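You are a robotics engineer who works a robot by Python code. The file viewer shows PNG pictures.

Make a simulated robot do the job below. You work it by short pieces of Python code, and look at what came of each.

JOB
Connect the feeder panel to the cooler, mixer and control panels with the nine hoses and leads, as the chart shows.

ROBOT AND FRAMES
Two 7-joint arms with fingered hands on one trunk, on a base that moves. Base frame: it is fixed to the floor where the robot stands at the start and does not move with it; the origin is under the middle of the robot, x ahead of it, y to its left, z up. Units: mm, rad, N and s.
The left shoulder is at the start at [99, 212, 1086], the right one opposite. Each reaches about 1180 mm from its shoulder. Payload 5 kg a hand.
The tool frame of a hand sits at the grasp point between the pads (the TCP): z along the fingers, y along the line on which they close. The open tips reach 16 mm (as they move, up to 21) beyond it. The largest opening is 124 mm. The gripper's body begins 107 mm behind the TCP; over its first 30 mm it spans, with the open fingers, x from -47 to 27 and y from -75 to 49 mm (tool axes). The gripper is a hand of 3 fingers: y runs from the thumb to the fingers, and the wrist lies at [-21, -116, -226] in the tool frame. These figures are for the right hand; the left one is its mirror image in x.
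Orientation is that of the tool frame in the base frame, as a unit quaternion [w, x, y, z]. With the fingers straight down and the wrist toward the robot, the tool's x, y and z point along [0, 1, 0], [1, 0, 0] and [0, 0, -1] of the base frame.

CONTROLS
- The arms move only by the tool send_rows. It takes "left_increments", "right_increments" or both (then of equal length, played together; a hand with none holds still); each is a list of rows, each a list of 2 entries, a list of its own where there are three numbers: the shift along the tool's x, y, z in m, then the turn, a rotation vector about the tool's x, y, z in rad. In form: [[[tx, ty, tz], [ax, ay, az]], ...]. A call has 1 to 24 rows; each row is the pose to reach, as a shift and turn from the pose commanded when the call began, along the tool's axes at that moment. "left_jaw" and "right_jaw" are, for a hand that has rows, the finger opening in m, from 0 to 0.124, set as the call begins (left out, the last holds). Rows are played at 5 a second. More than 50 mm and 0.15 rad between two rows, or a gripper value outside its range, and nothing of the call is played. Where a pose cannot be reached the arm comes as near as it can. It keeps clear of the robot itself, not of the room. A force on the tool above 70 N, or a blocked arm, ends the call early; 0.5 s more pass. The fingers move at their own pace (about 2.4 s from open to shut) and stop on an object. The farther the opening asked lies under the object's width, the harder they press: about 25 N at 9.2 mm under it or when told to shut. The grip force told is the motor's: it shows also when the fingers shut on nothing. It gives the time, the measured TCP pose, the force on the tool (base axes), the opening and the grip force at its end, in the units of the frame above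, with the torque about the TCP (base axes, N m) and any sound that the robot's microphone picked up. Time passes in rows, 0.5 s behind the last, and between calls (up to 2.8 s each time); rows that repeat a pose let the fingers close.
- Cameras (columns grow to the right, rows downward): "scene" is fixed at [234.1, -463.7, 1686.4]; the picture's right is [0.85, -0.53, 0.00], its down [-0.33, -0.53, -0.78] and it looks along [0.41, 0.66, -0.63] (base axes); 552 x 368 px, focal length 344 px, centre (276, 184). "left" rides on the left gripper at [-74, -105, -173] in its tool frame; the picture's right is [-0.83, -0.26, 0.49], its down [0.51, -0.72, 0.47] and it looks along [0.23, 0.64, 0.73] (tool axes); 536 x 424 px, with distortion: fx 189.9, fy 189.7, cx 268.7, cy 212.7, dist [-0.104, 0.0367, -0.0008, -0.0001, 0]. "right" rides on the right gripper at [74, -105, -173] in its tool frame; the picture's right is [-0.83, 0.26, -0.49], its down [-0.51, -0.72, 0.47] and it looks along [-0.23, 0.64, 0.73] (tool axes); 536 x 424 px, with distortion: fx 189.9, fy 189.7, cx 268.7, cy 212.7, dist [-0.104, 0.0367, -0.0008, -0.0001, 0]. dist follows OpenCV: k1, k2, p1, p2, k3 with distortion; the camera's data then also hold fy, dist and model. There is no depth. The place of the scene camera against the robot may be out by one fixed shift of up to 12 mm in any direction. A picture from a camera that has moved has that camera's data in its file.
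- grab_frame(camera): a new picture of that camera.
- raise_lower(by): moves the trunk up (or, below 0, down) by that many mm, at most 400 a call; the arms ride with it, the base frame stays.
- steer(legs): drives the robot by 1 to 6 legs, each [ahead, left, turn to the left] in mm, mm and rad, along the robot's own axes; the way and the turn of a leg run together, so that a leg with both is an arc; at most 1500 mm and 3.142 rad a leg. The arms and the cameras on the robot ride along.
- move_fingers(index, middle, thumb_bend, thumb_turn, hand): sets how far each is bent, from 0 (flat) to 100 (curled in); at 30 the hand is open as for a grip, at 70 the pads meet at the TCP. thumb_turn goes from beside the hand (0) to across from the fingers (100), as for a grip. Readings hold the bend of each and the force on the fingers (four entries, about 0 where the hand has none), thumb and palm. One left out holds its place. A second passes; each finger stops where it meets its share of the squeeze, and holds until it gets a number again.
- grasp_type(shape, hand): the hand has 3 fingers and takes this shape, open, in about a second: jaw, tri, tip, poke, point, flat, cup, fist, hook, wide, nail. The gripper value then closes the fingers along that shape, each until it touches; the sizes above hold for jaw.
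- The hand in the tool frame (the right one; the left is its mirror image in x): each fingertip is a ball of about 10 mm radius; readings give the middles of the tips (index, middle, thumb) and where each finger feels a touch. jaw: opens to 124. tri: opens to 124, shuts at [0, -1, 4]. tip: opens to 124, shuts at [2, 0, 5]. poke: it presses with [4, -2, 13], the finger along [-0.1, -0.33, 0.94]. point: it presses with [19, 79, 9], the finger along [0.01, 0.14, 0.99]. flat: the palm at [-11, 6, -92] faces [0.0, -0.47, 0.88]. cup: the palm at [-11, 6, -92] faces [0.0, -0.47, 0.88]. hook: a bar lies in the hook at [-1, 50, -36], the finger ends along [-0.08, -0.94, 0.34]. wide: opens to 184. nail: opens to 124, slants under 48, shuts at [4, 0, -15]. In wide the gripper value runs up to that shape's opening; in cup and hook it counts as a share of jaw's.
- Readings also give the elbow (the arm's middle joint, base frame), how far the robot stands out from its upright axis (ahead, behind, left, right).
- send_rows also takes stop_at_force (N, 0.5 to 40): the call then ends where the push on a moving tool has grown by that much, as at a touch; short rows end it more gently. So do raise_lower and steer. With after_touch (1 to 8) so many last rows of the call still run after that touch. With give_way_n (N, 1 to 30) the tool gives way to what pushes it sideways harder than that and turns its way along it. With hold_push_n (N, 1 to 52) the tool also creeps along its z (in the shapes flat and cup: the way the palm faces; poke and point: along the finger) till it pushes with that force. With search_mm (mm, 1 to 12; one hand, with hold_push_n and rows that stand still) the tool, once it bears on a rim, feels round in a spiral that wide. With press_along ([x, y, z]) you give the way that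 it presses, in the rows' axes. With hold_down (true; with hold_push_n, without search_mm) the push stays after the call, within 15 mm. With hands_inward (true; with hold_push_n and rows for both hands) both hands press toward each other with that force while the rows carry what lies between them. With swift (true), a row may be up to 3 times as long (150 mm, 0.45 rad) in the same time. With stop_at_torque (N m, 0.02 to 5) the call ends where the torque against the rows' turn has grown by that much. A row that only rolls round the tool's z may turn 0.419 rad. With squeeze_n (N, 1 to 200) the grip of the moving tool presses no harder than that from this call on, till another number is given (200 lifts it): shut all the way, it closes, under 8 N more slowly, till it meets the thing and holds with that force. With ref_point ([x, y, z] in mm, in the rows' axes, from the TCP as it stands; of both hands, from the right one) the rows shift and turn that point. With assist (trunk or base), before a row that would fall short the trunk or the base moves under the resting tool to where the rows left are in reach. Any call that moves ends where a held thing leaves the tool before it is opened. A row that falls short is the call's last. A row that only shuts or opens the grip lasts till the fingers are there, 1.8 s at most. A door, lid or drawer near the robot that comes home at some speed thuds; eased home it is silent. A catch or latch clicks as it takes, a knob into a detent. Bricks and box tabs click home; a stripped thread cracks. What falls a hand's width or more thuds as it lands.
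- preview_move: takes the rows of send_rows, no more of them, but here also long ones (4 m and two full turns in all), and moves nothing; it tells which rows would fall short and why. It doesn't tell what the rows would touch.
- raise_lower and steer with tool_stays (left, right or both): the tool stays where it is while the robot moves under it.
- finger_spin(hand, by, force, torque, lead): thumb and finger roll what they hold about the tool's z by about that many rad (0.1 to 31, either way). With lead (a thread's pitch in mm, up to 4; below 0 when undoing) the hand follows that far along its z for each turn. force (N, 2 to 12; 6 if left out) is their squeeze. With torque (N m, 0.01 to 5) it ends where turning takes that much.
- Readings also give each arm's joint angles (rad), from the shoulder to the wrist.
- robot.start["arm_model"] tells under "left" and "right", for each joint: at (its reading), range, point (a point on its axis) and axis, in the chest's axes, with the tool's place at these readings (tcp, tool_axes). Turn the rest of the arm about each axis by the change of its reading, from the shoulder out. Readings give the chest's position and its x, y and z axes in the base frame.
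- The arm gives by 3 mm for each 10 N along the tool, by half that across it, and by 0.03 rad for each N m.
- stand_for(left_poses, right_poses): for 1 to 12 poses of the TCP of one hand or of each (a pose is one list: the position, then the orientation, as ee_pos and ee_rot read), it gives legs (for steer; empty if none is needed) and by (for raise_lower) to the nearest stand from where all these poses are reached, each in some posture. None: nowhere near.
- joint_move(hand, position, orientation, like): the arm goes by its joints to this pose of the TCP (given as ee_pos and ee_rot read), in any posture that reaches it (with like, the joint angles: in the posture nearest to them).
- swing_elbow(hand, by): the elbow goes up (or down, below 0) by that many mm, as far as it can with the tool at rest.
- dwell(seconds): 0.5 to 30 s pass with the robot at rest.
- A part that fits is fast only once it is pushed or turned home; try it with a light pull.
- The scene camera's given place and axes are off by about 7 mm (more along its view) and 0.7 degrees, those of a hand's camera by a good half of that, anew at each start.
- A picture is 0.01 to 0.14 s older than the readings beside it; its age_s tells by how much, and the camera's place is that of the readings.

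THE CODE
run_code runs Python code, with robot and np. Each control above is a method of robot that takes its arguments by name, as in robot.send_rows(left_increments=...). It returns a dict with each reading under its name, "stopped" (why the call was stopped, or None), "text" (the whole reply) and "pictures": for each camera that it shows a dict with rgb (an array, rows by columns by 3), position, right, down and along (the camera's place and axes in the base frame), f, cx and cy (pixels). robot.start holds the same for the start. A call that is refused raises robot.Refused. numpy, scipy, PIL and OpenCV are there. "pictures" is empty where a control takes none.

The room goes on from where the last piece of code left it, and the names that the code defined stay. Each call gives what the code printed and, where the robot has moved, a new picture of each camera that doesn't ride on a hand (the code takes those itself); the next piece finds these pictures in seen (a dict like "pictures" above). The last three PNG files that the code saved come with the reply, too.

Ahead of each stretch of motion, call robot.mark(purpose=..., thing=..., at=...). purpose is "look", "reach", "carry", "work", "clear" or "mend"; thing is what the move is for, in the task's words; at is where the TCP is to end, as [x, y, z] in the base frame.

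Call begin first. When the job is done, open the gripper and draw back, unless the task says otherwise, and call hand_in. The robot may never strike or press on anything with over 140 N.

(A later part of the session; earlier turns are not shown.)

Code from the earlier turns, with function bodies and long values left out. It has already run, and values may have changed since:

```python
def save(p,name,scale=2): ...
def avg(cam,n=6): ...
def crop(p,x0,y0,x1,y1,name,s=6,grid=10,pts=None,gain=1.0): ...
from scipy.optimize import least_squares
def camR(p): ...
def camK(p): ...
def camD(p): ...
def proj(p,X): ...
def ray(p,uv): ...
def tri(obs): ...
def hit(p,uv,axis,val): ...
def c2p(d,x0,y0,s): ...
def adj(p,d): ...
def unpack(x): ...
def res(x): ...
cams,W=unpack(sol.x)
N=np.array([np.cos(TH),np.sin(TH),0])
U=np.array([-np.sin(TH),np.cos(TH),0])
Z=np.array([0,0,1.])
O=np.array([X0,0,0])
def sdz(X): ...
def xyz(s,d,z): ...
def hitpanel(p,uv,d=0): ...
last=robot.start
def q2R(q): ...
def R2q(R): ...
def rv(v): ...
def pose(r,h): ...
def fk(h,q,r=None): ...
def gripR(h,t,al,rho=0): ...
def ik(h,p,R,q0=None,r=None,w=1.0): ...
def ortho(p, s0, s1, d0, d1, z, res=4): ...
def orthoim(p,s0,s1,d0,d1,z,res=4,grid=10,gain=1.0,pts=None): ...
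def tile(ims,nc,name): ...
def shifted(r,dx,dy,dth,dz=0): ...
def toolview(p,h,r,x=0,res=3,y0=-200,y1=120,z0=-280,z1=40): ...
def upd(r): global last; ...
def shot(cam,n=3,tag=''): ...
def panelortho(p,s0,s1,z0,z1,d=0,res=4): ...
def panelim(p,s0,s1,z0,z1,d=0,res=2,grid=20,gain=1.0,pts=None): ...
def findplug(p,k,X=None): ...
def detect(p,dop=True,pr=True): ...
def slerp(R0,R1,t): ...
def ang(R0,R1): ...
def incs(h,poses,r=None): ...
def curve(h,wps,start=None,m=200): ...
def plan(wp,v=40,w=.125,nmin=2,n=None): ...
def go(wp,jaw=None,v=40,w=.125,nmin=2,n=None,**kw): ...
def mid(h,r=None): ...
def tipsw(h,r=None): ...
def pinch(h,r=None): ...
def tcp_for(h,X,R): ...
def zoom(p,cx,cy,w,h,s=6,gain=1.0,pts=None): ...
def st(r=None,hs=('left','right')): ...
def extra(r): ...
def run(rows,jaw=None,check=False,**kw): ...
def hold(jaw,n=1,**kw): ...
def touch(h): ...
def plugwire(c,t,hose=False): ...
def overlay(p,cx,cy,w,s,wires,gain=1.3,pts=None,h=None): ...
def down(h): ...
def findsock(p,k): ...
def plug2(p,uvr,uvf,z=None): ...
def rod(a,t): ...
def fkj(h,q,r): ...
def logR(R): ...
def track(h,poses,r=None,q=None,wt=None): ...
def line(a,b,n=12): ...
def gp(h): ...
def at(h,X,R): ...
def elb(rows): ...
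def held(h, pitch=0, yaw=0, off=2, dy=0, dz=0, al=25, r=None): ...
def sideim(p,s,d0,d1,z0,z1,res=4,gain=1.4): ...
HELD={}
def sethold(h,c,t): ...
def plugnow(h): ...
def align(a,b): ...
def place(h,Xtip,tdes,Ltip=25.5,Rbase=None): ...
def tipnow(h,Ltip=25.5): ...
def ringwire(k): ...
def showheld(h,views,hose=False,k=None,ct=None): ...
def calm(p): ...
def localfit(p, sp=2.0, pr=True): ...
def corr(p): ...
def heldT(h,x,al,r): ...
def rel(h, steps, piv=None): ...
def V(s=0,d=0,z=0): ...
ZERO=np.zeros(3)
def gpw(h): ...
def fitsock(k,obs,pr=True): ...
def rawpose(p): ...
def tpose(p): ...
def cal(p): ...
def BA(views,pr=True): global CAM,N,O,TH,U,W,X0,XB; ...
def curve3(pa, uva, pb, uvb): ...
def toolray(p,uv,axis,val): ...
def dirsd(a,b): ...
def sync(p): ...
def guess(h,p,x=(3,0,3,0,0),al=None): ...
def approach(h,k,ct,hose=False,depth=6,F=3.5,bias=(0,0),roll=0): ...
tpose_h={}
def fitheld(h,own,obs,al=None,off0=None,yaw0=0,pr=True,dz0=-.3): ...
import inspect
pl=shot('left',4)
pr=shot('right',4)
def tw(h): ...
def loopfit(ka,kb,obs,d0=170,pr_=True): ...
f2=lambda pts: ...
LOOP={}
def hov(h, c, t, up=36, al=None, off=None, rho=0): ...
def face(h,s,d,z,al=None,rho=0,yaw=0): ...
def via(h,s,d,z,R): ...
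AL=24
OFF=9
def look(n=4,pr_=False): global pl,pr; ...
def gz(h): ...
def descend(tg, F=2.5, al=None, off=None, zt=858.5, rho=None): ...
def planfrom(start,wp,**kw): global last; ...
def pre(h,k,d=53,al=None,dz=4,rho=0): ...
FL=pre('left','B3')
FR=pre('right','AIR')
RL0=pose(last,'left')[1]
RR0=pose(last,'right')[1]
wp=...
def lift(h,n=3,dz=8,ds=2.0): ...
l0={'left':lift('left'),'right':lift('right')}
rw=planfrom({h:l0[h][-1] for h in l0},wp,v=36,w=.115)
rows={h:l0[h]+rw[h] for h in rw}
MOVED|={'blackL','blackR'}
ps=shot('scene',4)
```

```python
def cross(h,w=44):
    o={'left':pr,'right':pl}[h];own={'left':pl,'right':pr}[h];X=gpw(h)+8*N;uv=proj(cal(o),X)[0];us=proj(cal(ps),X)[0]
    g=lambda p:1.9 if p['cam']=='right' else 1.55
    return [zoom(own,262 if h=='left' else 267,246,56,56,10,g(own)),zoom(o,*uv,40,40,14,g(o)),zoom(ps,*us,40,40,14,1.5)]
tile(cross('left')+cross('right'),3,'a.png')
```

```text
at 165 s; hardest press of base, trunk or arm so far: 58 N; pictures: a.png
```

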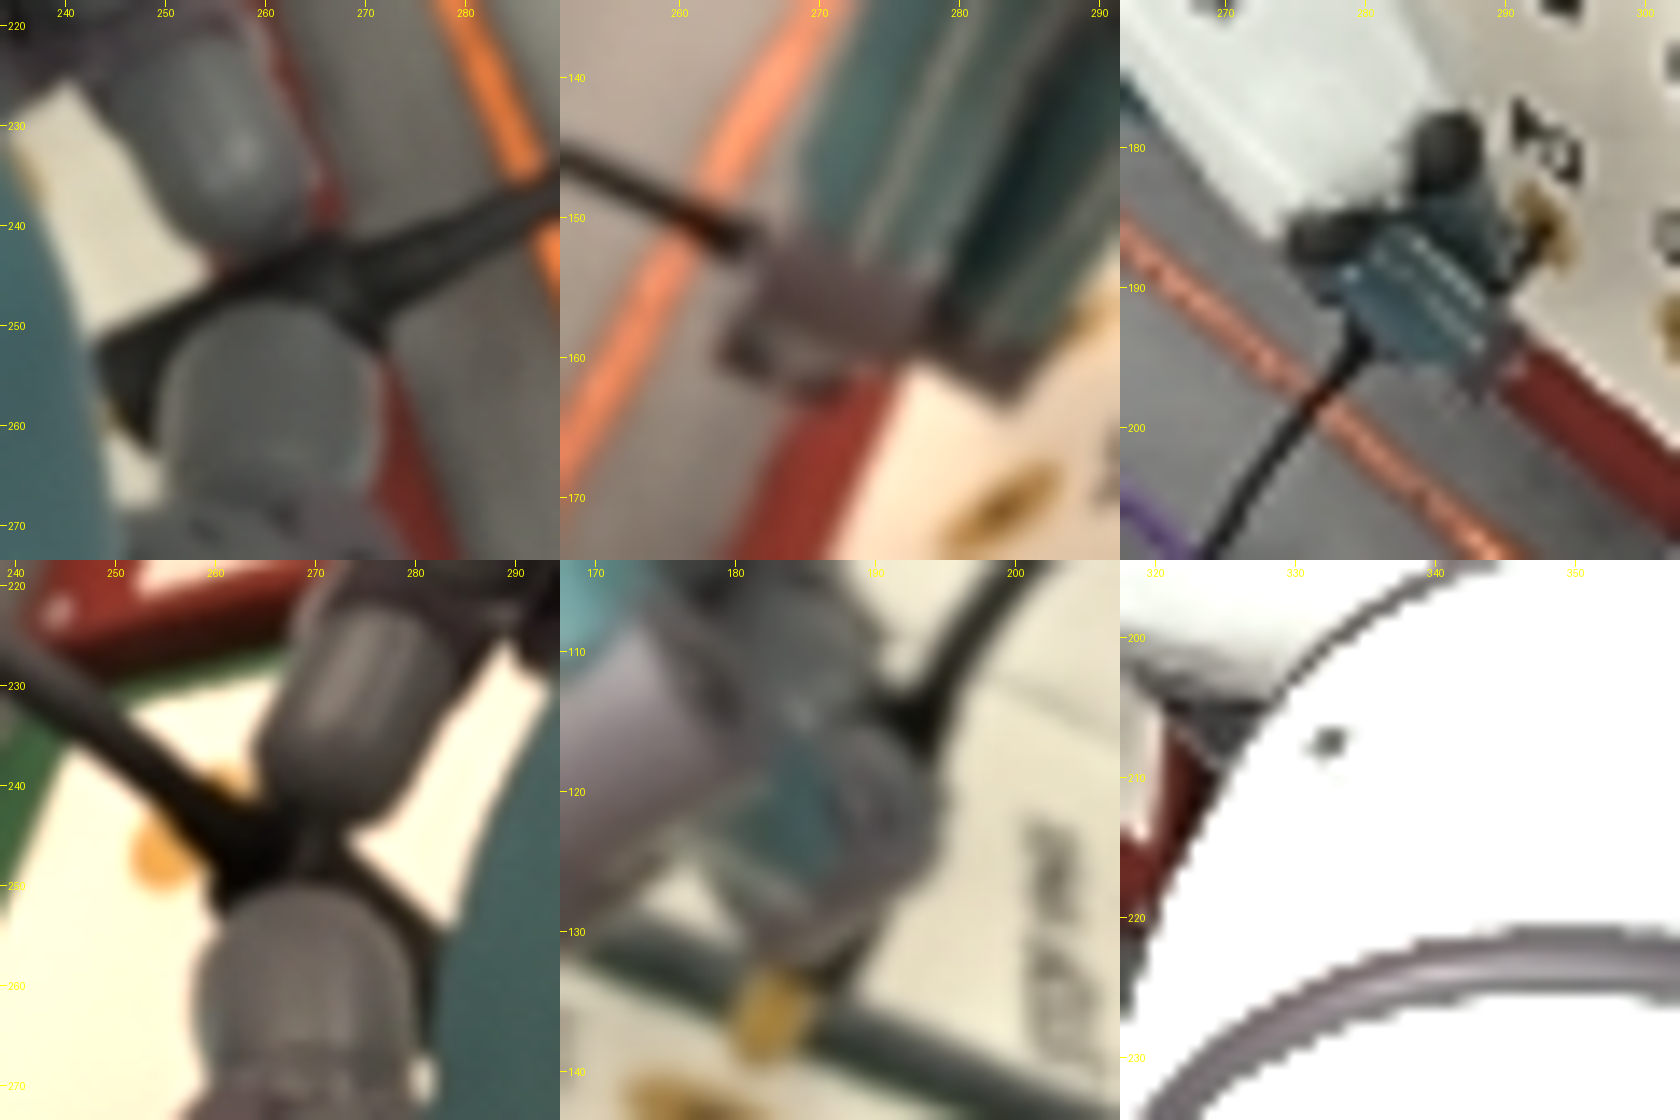

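```python
ctL=fitheld('left',pl,[(pl,[('edge',(244,251.3)),('edge',(253,246.8)),('edge',(262,242.7)),(-25,(277.5,242.5)),(15,(247,256.3))]),(pr,[(-24,(262.5,151))]),(ps,[(-23,(279,194.5))])])
ctR=fitheld('right',pr,[(pr,[('edge',(274,246)),('edge',(282.5,253.3)),(-25,(257.5,242))]),(pl,[(29,(181.9,138.3)),(-21,(193,115))])])
tile(showheld('left',[pl,pr,ps],True,'B3',ctL)+showheld('right',[pr,pl],True,'AIR',ctR),3,'a.png')
```

```text
left pitch,yaw,off,dy,dz [23.24  4.86  7.54 -0.75 -5.22] bias [ 0.39  0.21 -0.07  0.99  0.67 -0.57] cost 19.6 tip(25.5) [320.38  21.06 930.33] dir(s,z) deg [-4.75 22.55]
right pitch,yaw,off,dy,dz [ 4.05  1.37  7.7  -0.38 -0.2 ] bias [-0.03  0.04 -0.07 -0.28] cost 0.9 tip(25.5) [  65.75   16.81 1000.19] dir(s,z) deg [1.11 3.77]
at 165 s; hardest press of base, trunk or arm so far: 58 N; pictures: a.png
```

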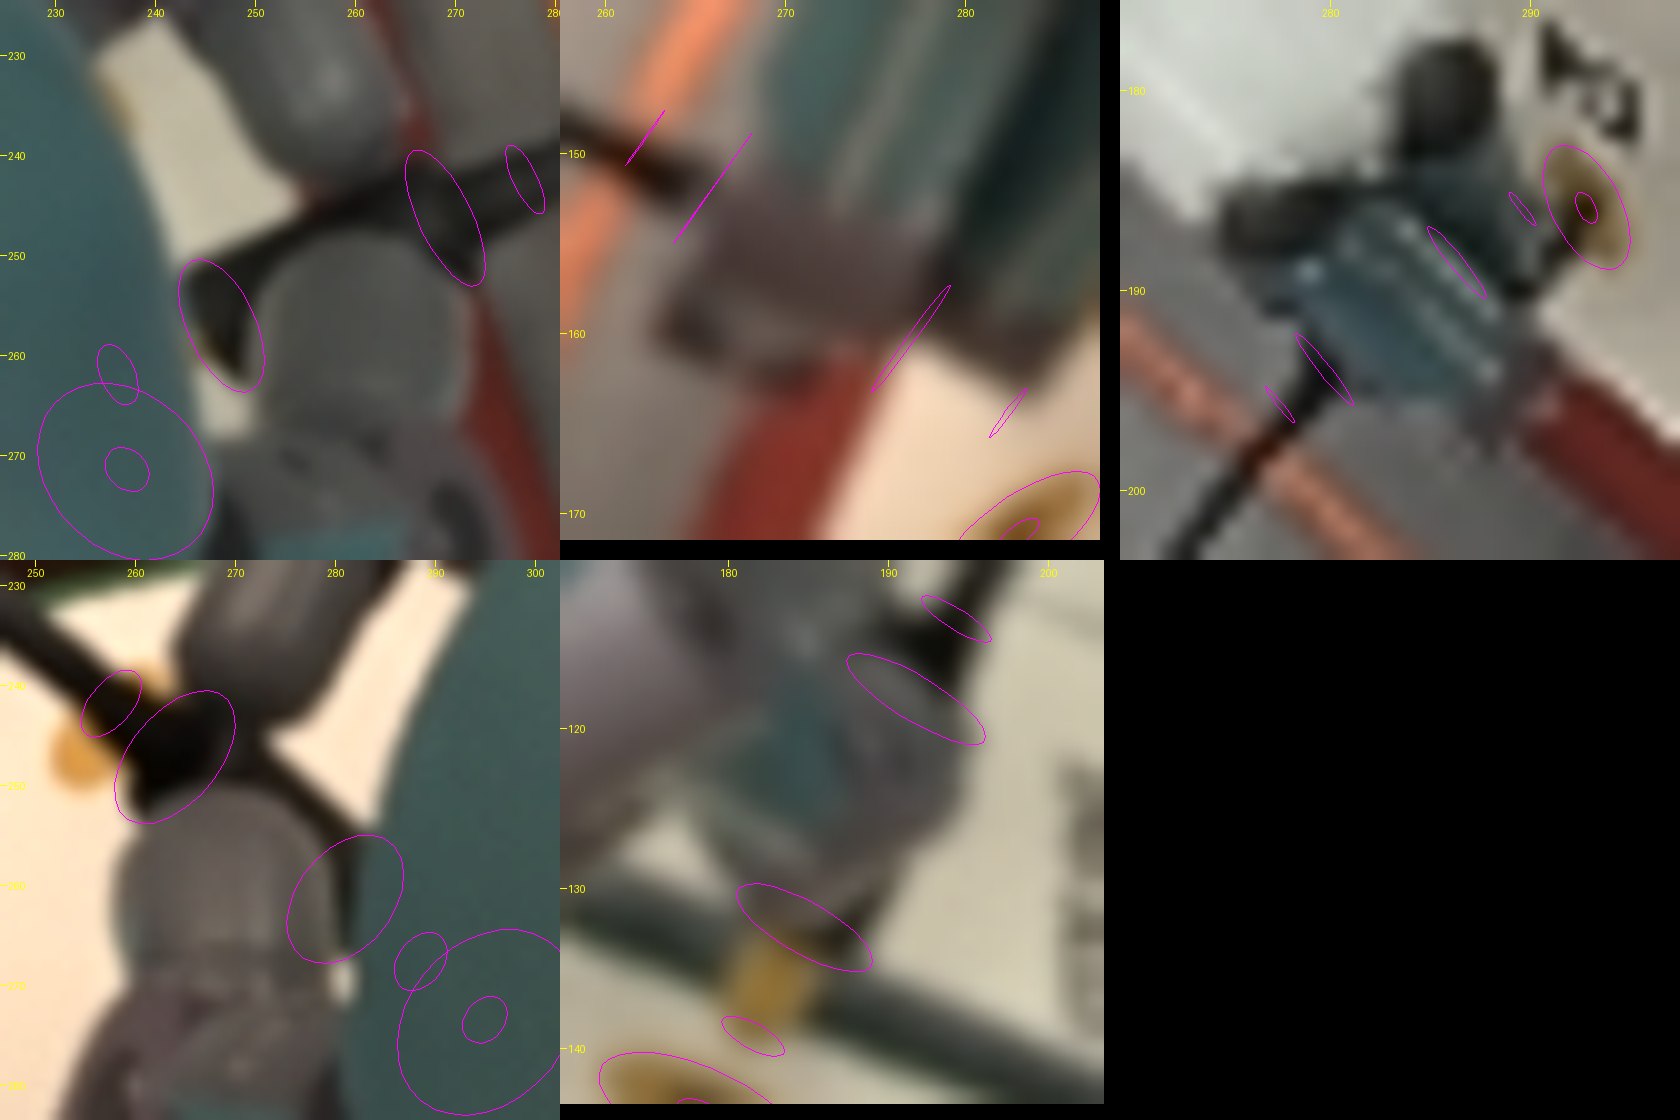

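```python
def touches(h,r=None):
    t=(r or last).get(h+'_touch');return np.array([t[0],t[2]],float)
def fith(h,obs,pr_=True,yaw0=None,sy=4,pitch0=5,sp=15):
    own={'left':pl,'right':pr}[h];x0,R0=tpose(own);tpose_h[h]=(x0,R0);r=own['read'];sg=1 if h=='left' else -1
    T=touches(h,r);tm=T.mean(0);m=mid(h,r);a0=np.radians(AL)
    def mk(x):
        a=a0+np.radians(-x[0])*-1;t=np.array([sg*np.cos(a),np.tan(np.radians(x[1])),np.sin(a)]);t/=np.linalg.norm(t);up=np.array([sg*np.sin(a),0,-np.cos(a)])
        g=tm+x[3]*np.array([0,1.,0])+x[4]*up;g=g+t*((m-g)@t);return g+x[2]*t,t
    def f(x):
        c,t=mk(x);c=x0+R0@c;t=R0@t;res=[(x[0]-pitch0)/sp,(x[1]-(2 if yaw0 is None else yaw0))/sy,(x[2]-OFF)/3,x[3]/.7,(x[4]+1)/1.3]
        for i,(p,pts) in enumerate(obs):
            b=x[5+2*i:7+2*i];sb=.35 if p['cam']==h else .5;q=cal(p)
            for a,uv in pts:
                if a=='edge':
                    d=ray(q,np.array(uv)-b);n=np.cross(d,t);n/=np.linalg.norm(n);res.append((abs((c-q['position'])@n)-7.8)/.4)
                elif a=='axis':
                    d=ray(q,np.array(uv)-b);n=np.cross(d,t);n/=np.linalg.norm(n);res.append(((c-q['position'])@n)/(.45*np.linalg.norm(c-q['position'])/p['f']))
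                else: res+=list((proj(q,c+a*t)[0]+b-uv)/.45)
            res+=list(b/sb)
        return np.array(res)
    s=least_squares(f,np.r_[pitch0,0,OFF,np.zeros(2+2*len(obs))]);HELD[h]=mk(s.x);c,t=x0+R0@HELD[h][0],R0@HELD[h][1]
    C=np.linalg.inv(s.jac.T@s.jac);J=np.array([(sdz(x0+R0@(lambda q:q[0]+28*q[1])(mk(s.x+1e-3*e)))-sdz(c+28*t))/1e-3 for e in np.eye(len(s.x))])
    if pr_: print(h,'pitch,yaw,off,dy,dz',s.x[:5],'bias',s.x[5:],'cost %.1f'%s.cost,'\n  tip(25.5)',sdz(c+25.5*t),'+-',np.sqrt(np.diag(J.T@C@J)),'dir(s,z) deg',np.degrees(np.arcsin([t@U,t@Z])))
    return c,t
oL=[(pl,[('edge',(244,251.3)),('edge',(253,246.8)),('edge',(262,242.7)),(-25,(277.5,242.5)),(15,(247,256.3))]),(pr,[('axis',(262.5,151))]),(ps,[('axis',(279,194.5))])]
ctL=fith('left',oL,pitch0=25)
ctR=fith('right',[(pr,[('edge',(274,246)),('edge',(282.5,253.3)),(-25,(257.5,242))]),(pl,[(29,(181.9,138.3)),(-21,(193,115))])])
tile(showheld('left',[pl,pr,ps],True,'B3',ctL)+showheld('right',[pr,pl],True,'AIR',ctR),3,'a.png')
LOOP['tmp']=None
```

```text
left pitch,yaw,off,dy,dz [-23.82   4.47   6.81   0.52  -2.02] bias [ 0.01 -0.09 -0.26  0.36 -0.08 -0.09] cost 10.2 
  tip(25.5) [320.48  20.83 929.6 ] +- [0.85 0.84 1.16] dir(s,z) deg [-4.75 23.75]
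right pitch,yaw,off,dy,dz [-3.88  1.68  9.01 -0.75 -1.29] bias [-0.07  0.17 -0.1  -0.28] cost 1.6 
  tip(25.5) [  66.18   16.92 1000.06] +- [0.9  0.66 0.84] dir(s,z) deg [1.43 3.6 ]
at 165 s; hardest press of base, trunk or arm so far: 58 N; pictures: a.png
```

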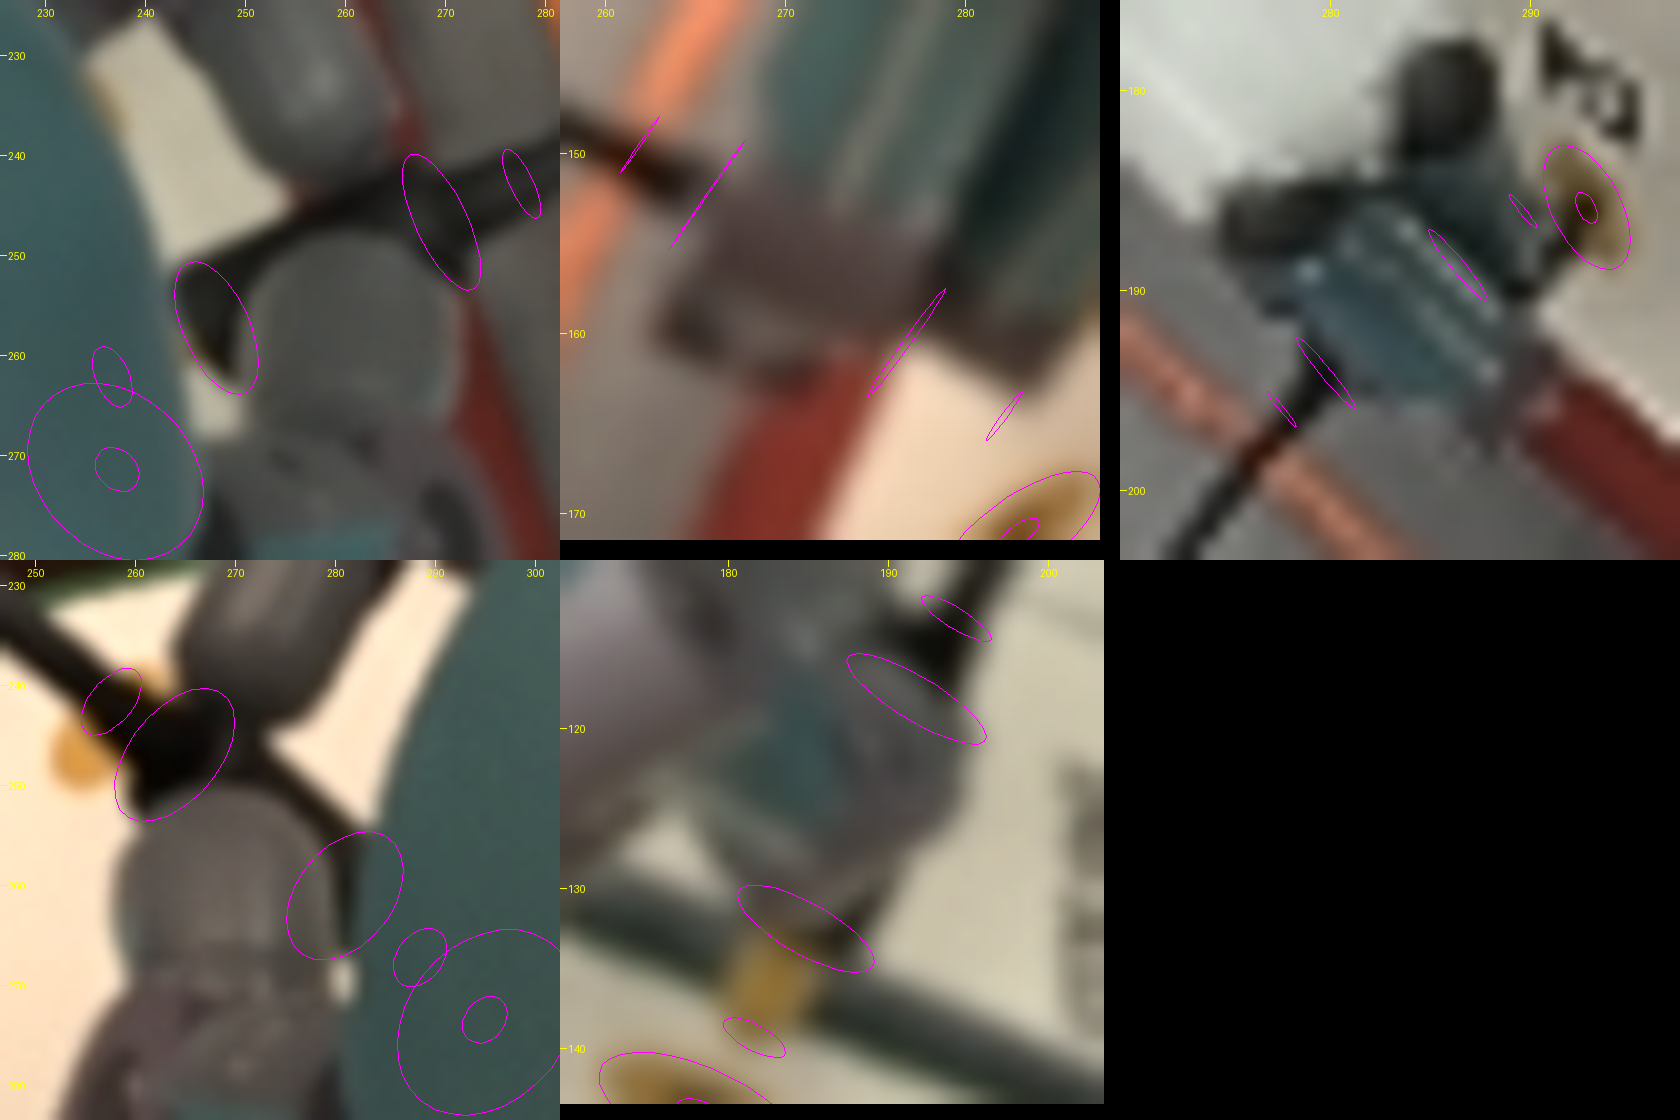

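```python
src=inspect.getsource(fith).replace("a=a0+np.radians(-x[0])*-1","a=a0-np.radians(x[0])")
open('/tmp/fith.py','w').write(src);exec(compile(src,'/tmp/fith.py','exec'))
ctL=fith('left',oL,pitch0=20)
ctR=fith('right',[(pr,[('edge',(274,246)),('edge',(282.5,253.3)),(-25,(257.5,242))]),(pl,[(29,(181.9,138.3)),(-21,(193,115))])])
def tdir(yaw,pitch): t=N+np.tan(np.radians(yaw))*U+np.tan(np.radians(pitch))*Z;return t/np.linalg.norm(t)
def stage(h,k,ct,Lt,d=3,res=(0,0),bias=(0,0),n=None):
    c,t=ct;tip=c+Lt*t;tg=W[k]+V(bias[0],d,bias[1]);dr=logR(align(t,tdir(*res)));dl=tg-tip;piv=pose(last,h)[0]+(tip-tpose_h[h][0])
    n=n or int(np.clip(np.ceil(max(np.linalg.norm(dl)/5,np.linalg.norm(dr)/.05)),1,8))
    fs=np.sin(np.arange(1,n+1)/n*np.pi/2)
    print(h,'shift',sdz(O+dl).round(1),'turn %.1f'%np.degrees(np.linalg.norm(dr)))
    return [(dl*f,dr*f) for f in fs],piv
sL,pvL=stage('left','B3',ctL,30,3,(-2.5,9),(0,-0.5),6);sR,pvR=stage('right','AIR',ctR,30,3,(0,1),(0.5,0),6)
rows={'left':rel('left',sL,pvL),'right':rel('right',sR,pvR)};elb(rows)
robot.mark(purpose='carry',thing='black hose plugs to B3 and AIR',at=list(rows['left'][-1][0].round(1)))
r=run(rows,stop_at_force=3);st();touch('left');touch('right')
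look();ps=shot('scene',4);localfit(ps,pr=False)
tile(cross('left')+cross('right'),3,'a.png')
def now(h): x0,R0=tpose({'left':pl,'right':pr}[h]);return x0+R0@HELD[h][0],R0@HELD[h][1]
tile(showheld('left',[pl,pr,ps],True,'B3',now('left'))+showheld('right',[pr,pl],True,'AIR',now('right')),3,'b.png')
```

```text
left pitch,yaw,off,dy,dz [24.55  4.11  6.67  0.49 -1.98] bias [ 0.02 -0.09 -0.22  0.31 -0.1  -0.11] cost 4.8 
  tip(25.5) [320.67  20.98 929.96] +- [0.87 0.85 1.17] dir(s,z) deg [-4.39 24.5 ]
right pitch,yaw,off,dy,dz [ 3.93  1.66  9.02 -0.75 -1.29] bias [-0.07  0.17 -0.1  -0.28] cost 1.4 
  tip(25.5) [  66.17   16.91 1000.09] +- [0.9  0.66 0.84] dir(s,z) deg [1.41 3.65]
left shift [  2.1 -13.9  -9.9] turn 15.7
right shift [-1.1 -9.4  2. ] turn 3.0
left 6 rows; elbow min z [ 649.  485. 1078.] end [ 606.  458. 1098.] margin 0.73
right 6 rows; elbow min z [-273.  491. 1254.] end [-263.  484. 1256.] margin 0.75
t 166.5 stopped: None
left pinch [322.1  41.2 926.6] F(s,d,z) [ 0.1  0.2 -0.9] gap 7.1 grip 6.8 tips [-6.2, 12.5, -15.3] [-3.3, -16.8, -16.3] ff [4.8, 0.0, 0.1, 0.0, 4.9, 0.0] elbow [ 604.  457. 1095.] q [1.702, 0.436, -1.047, 1.021, 1.62, -1.285, -1.168]
right pinch [  64.4   43.2 1007.6] F(s,d,z) [0.6 0.2 0.3] gap 7.2 grip 6.5 tips [6.1, 12.8, -14.7] [2.0, -17.3, -16.1] ff [6.6, 0.0, 0.0, 0.0, 6.3, 0.1] elbow [-262.  488. 1256.] q [2.124, 0.674, -1.742, 1.272, 2.103, -0.848, -1.264]
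['left_touch: [[-0.9, 4.9, -6.4], -, [2.8, -10.2, -5.9]]']
['right_touch: [[3.9, 6.1, -10.5], -, [2.5, -9.4, -11.7]]']
left 3 sockets; pinch pic [322.6  40.8 925.8] read [322.1  41.2 926.6]
right 2 sockets; pinch pic [  65.5   43.2 1006.9] read [  64.4   43.2 1007.6]
at 167 s; hardest press of base, trunk or arm so far: 58 N; pictures: scene, a.png, b.png
```

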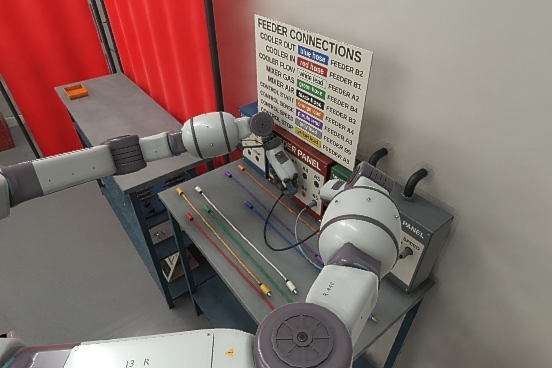

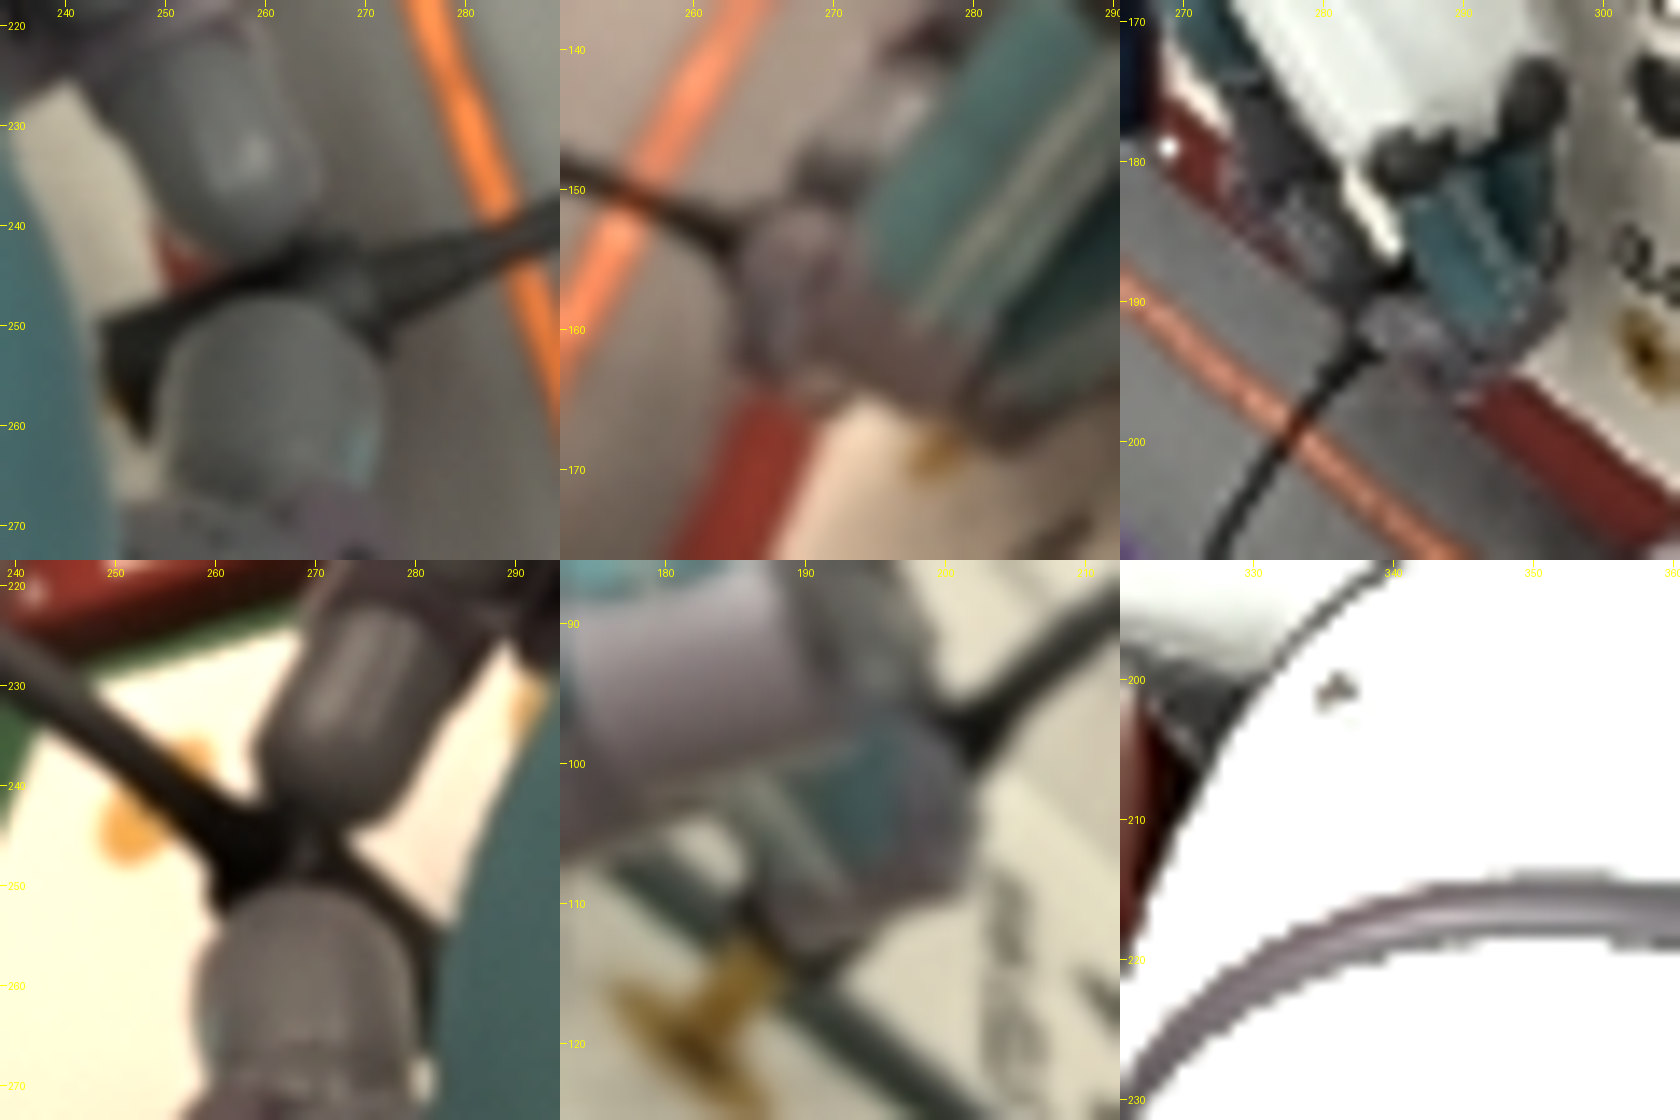

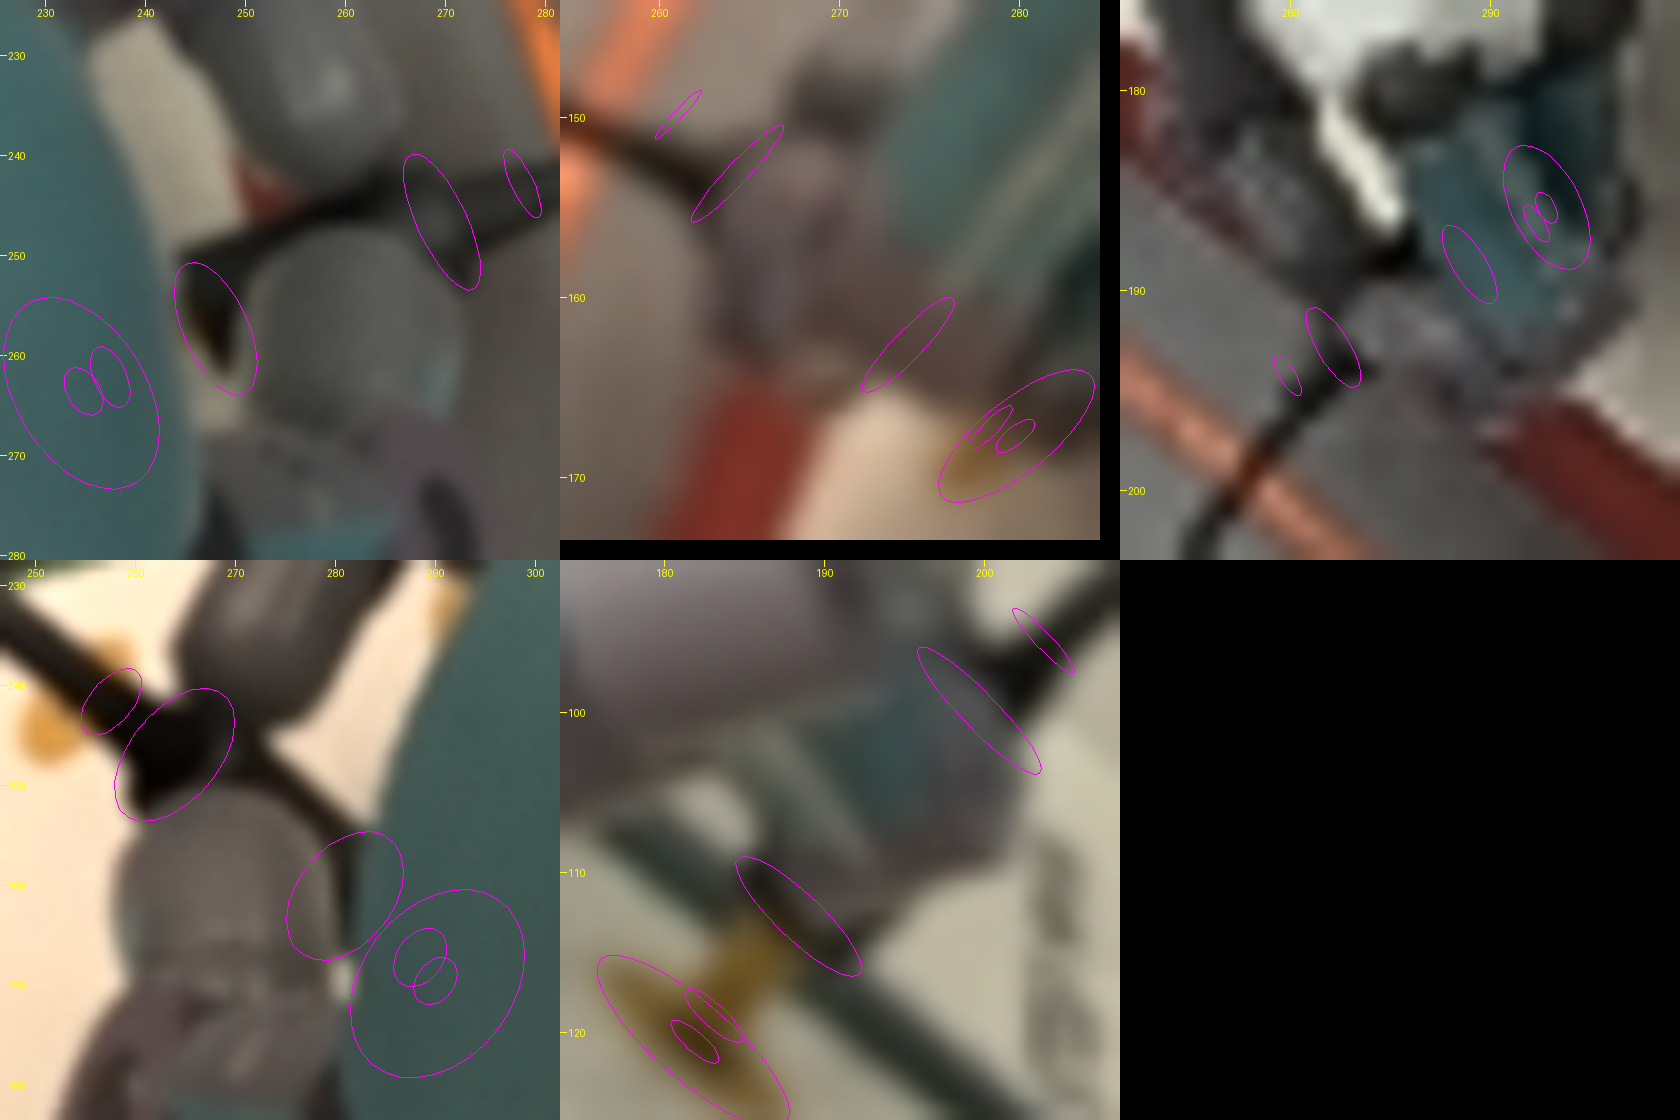

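```python
oL=[(pl,[('edge',(244,249.8)),('edge',(253,246.2)),('edge',(261,243)),(-25,(278,244.7)),(15,(246.5,255.3))]),(pr,[('axis',(262,153.2))]),(ps,[('axis',(282.5,194))])]
ctL=fith('left',oL,pitch0=28)
ctR=fith('right',[(pr,[('edge',(274,246)),('edge',(282.5,253.3)),(-25,(257.5,242))]),(pl,[(22,(185.3,116)),(-21,(202,97.5))])])
tile(showheld('left',[pl,pr,ps],True,'B3',ctL)+showheld('right',[pr,pl],True,'AIR',ctR),3,'a.png')
print(sdz(ctL[0]+30*ctL[1]),sdz(ctR[0]+30*ctR[1]))
```

```text
left pitch,yaw,off,dy,dz [28.98  7.28  6.62  1.05 -2.28] bias [ 0.   -0.18 -0.29  0.32  0.22  0.35] cost 6.5 
  tip(25.5) [319.62   6.8  921.1 ] +- [0.88 0.7  1.38] dir(s,z) deg [-5.7  13.27]
right pitch,yaw,off,dy,dz [ 4.57  1.71  9.44 -0.39 -1.49] bias [-0.11  0.1  -0.2  -0.03] cost 0.8 
  tip(25.5) [  65.72    8.15 1002.76] +- [0.92 0.64 0.86] dir(s,z) deg [0.13 1.84]
[319.17   2.45 922.13] [  65.73    3.65 1002.91]
at 167 s; hardest press of base, trunk or arm so far: 58 N; pictures: a.png
```

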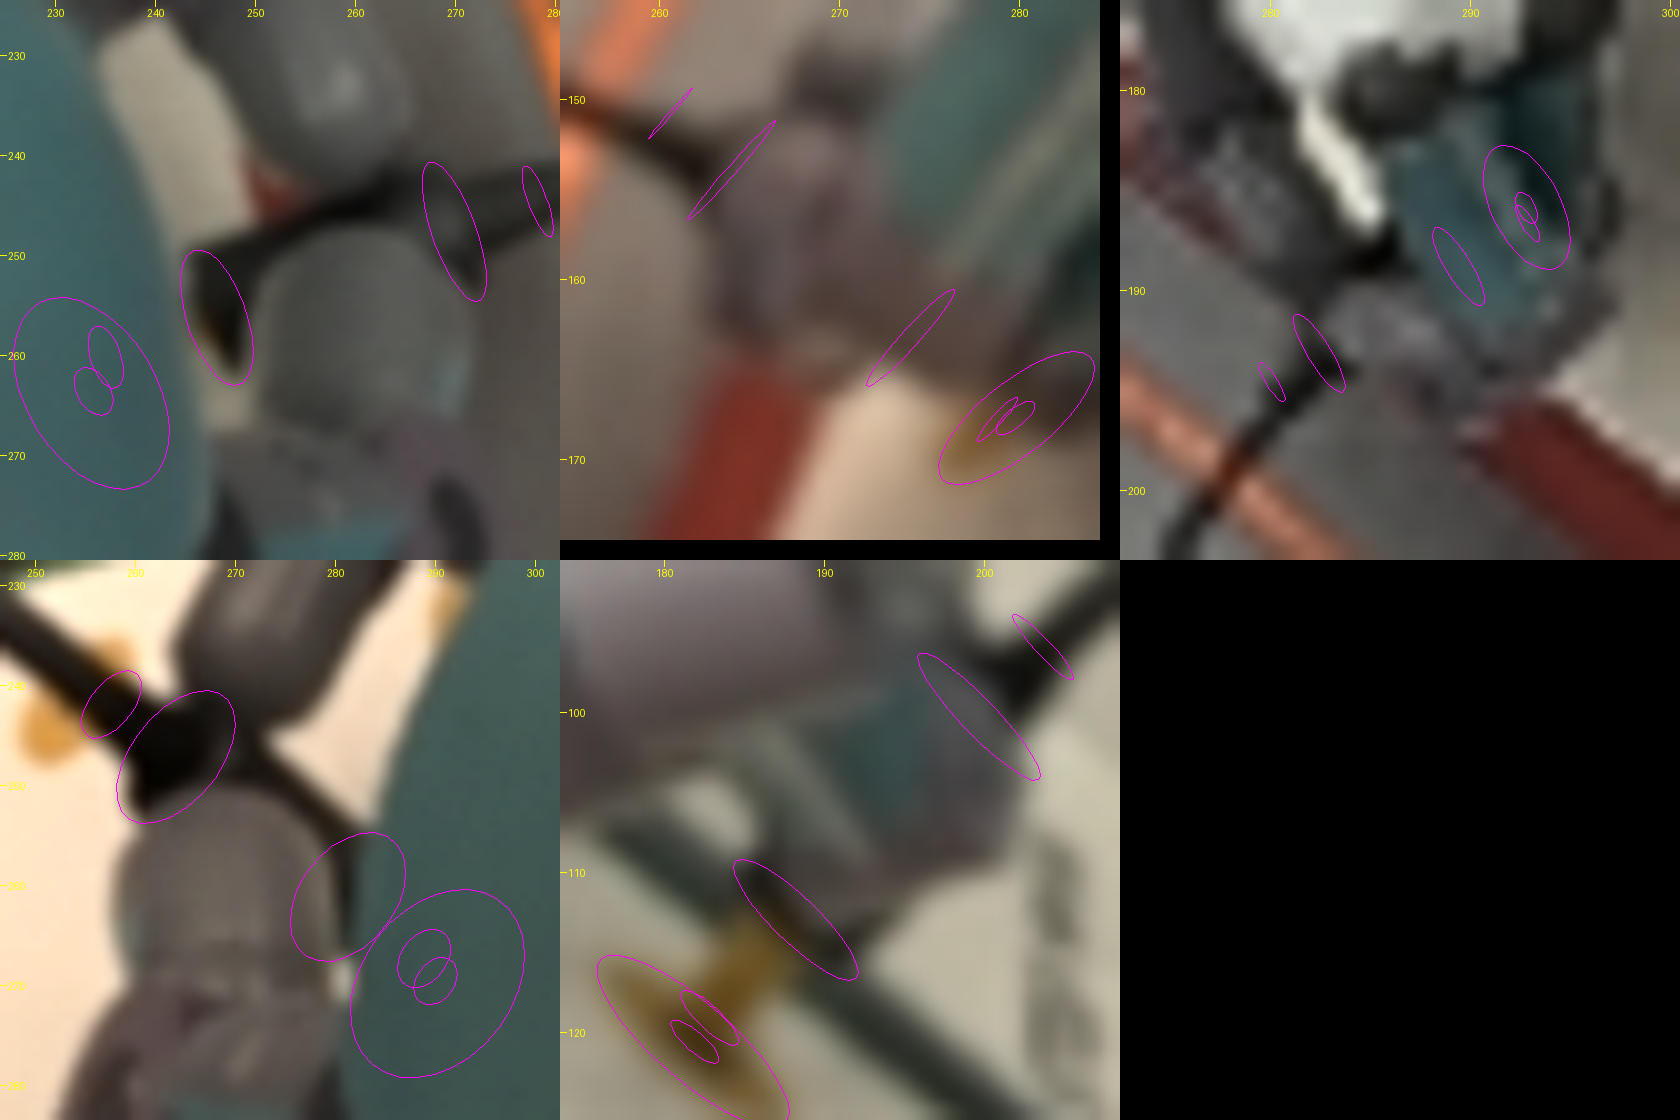

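```python
sL,pvL=stage('left','B3',ctL,30,1.8,(-3,13.3),(0,0.3),2);sR,pvR=stage('right','AIR',ctR,30,1.8,(0,1.3),(0.6,0),2)
def feed(s,n,step,dz=0): return s+[(s[-1][0]+N*step*i+Z*dz*i,s[-1][1]) for i in range(1,n+1)]
rows={'left':rel('left',feed(sL,5,1.2),pvL),'right':rel('right',feed(sR,5,1.2),pvR)}
robot.mark(purpose='work',thing='black hose plugs into B3 and AIR',at=list(rows['left'][-1][0].round(1)))
r=run(rows,stop_at_force=2.5);st();touch('left');touch('right')
look();ps=shot('scene',4);localfit(ps,pr=False)
tile(showheld('left',[pl,pr,ps],True,'B3',now('left'))+showheld('right',[pr,pl],True,'AIR',now('right')),3,'b.png')
for h in ('left','right'): c,t=now(h);print(h,'tip if unslipped',sdz(c+30*t))
```

```text
left shift [ 3.3 -0.6  0.6] turn 2.8
right shift [-0.4 -1.8 -0.6] turn 0.6
>> stopped in row 7 (left hand): the force on the tool changed by as much as was asked; the commanded pose now lies on the row's line, as far along as the tool got
t 168.7 stopped: stopped in row 7 (left hand): the force on the tool changed by as much as was asked; the commanded pose now lies on the row's line, as far along as the tool got
left pinch [325.1  34.6 925.9] F(s,d,z) [-0.1  0.7 -0.3] gap 5.4 grip 6.3 tips [-5.7, 12.3, -13.8] [-3.3, -16.8, -16.3] ff [5.9, 0.0, 0.1, 0.0, 5.7, 0.0] elbow [ 610.  459. 1097.] q [1.709, 0.449, -1.065, 1.03, 1.623, -1.241, -1.122]
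right pinch [  63.7   37.  1006.9] F(s,d,z) [ 0.6 -0.7 -0.6] gap 7.1 grip 6.8 tips [6.1, 12.8, -14.7] [2.0, -17.3, -16.1] ff [6.7, 0.0, 0.0, 0.0, 6.0, 0.1] elbow [-257.  481. 1252.] q [2.121, 0.656, -1.73, 1.236, 2.112, -0.873, -1.276]
['left_touch: [[0.0, 5.2, -6.0], -, [2.0, -9.1, -5.7]]']
['right_touch: [[4.2, 6.5, -10.6], -, [2.5, -9.6, -11.2]]']
left 4 sockets; pinch pic [324.4  34.7 925.5] read [325.1  34.6 925.9]
right 2 sockets; pinch pic [  65.1   36.7 1007.2] read [  63.7   37.  1006.9]
left tip if unslipped [322.76  -3.46 922.8 ]
right tip if unslipped [  65.3    -2.81 1002.78]
at 169 s; hardest press of base, trunk or arm so far: 58 N; pictures: scene, b.png
```

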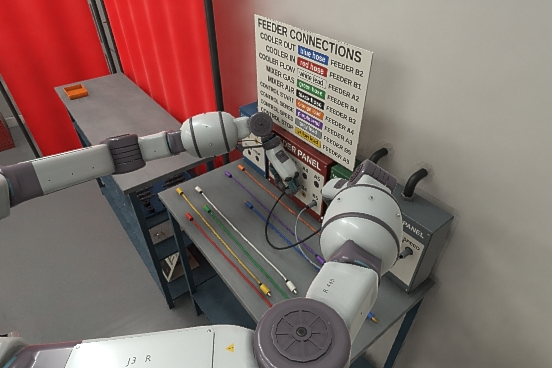

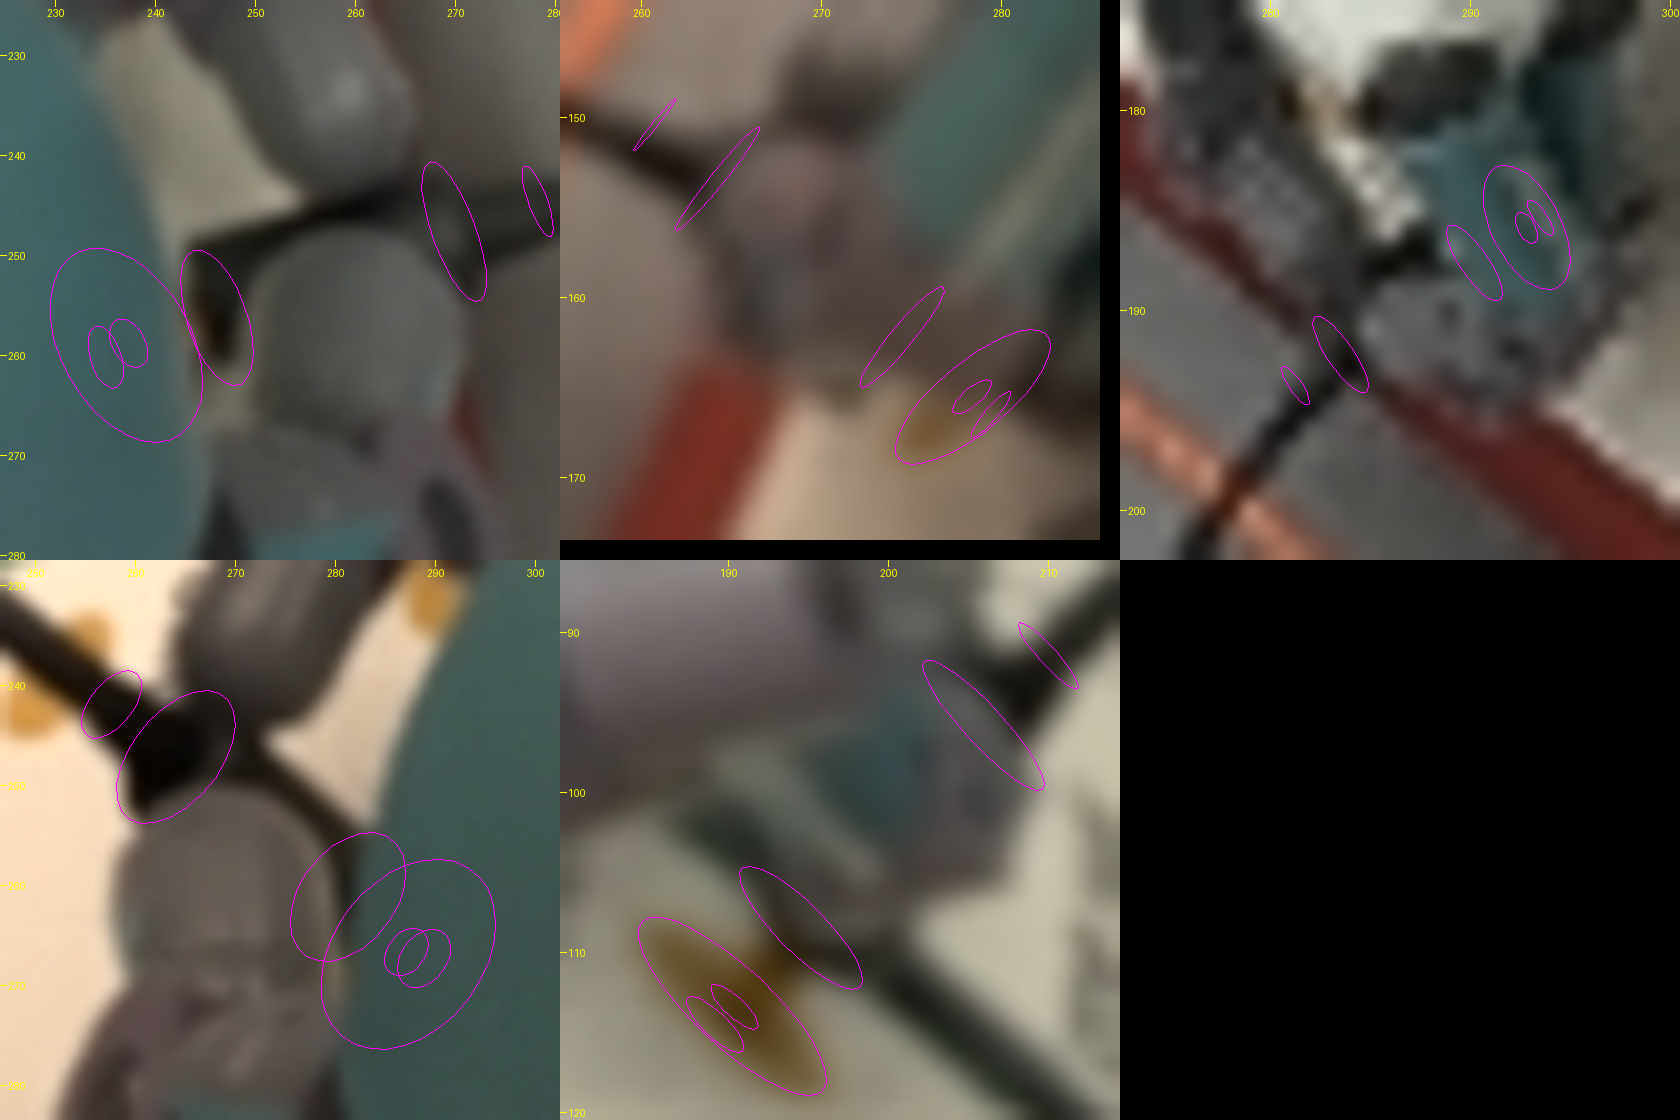

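```python
tile(cross('left'),3,'a.png')
oL=[(pl,[('edge',(244,248.7)),('edge',(253,245.7)),('edge',(261,243.7)),(-25,(278.5,246.5)),(15,(246.3,254.3))]),(pr,[('axis',(262,153.3))]),(ps,[('axis',(283,193))])]
ctL=fith('left',oL,pitch0=33);print(sdz(ctL[0]+30*ctL[1]),sdz(ctL[0]),sdz(ctL[0]-15*ctL[1]))
tile(showheld('left',[pl,pr,ps],True,'B3',ctL),3,'b.png');save(pl,'c.png')
```

```text
left pitch,yaw,off,dy,dz [32.07 10.92  6.14  0.72 -2.67] bias [ 0.05 -0.11 -0.32  0.38  0.06  0.09] cost 8.0 
  tip(25.5) [320.86   0.96 922.49] +- [0.87 0.75 1.43] dir(s,z) deg [-6.32 16.56]
[320.37  -3.32 923.77] [323.67  25.24 915.22] [325.32  39.52 910.94]
at 169 s; hardest press of base, trunk or arm so far: 58 N; pictures: a.png, b.png, c.png
```

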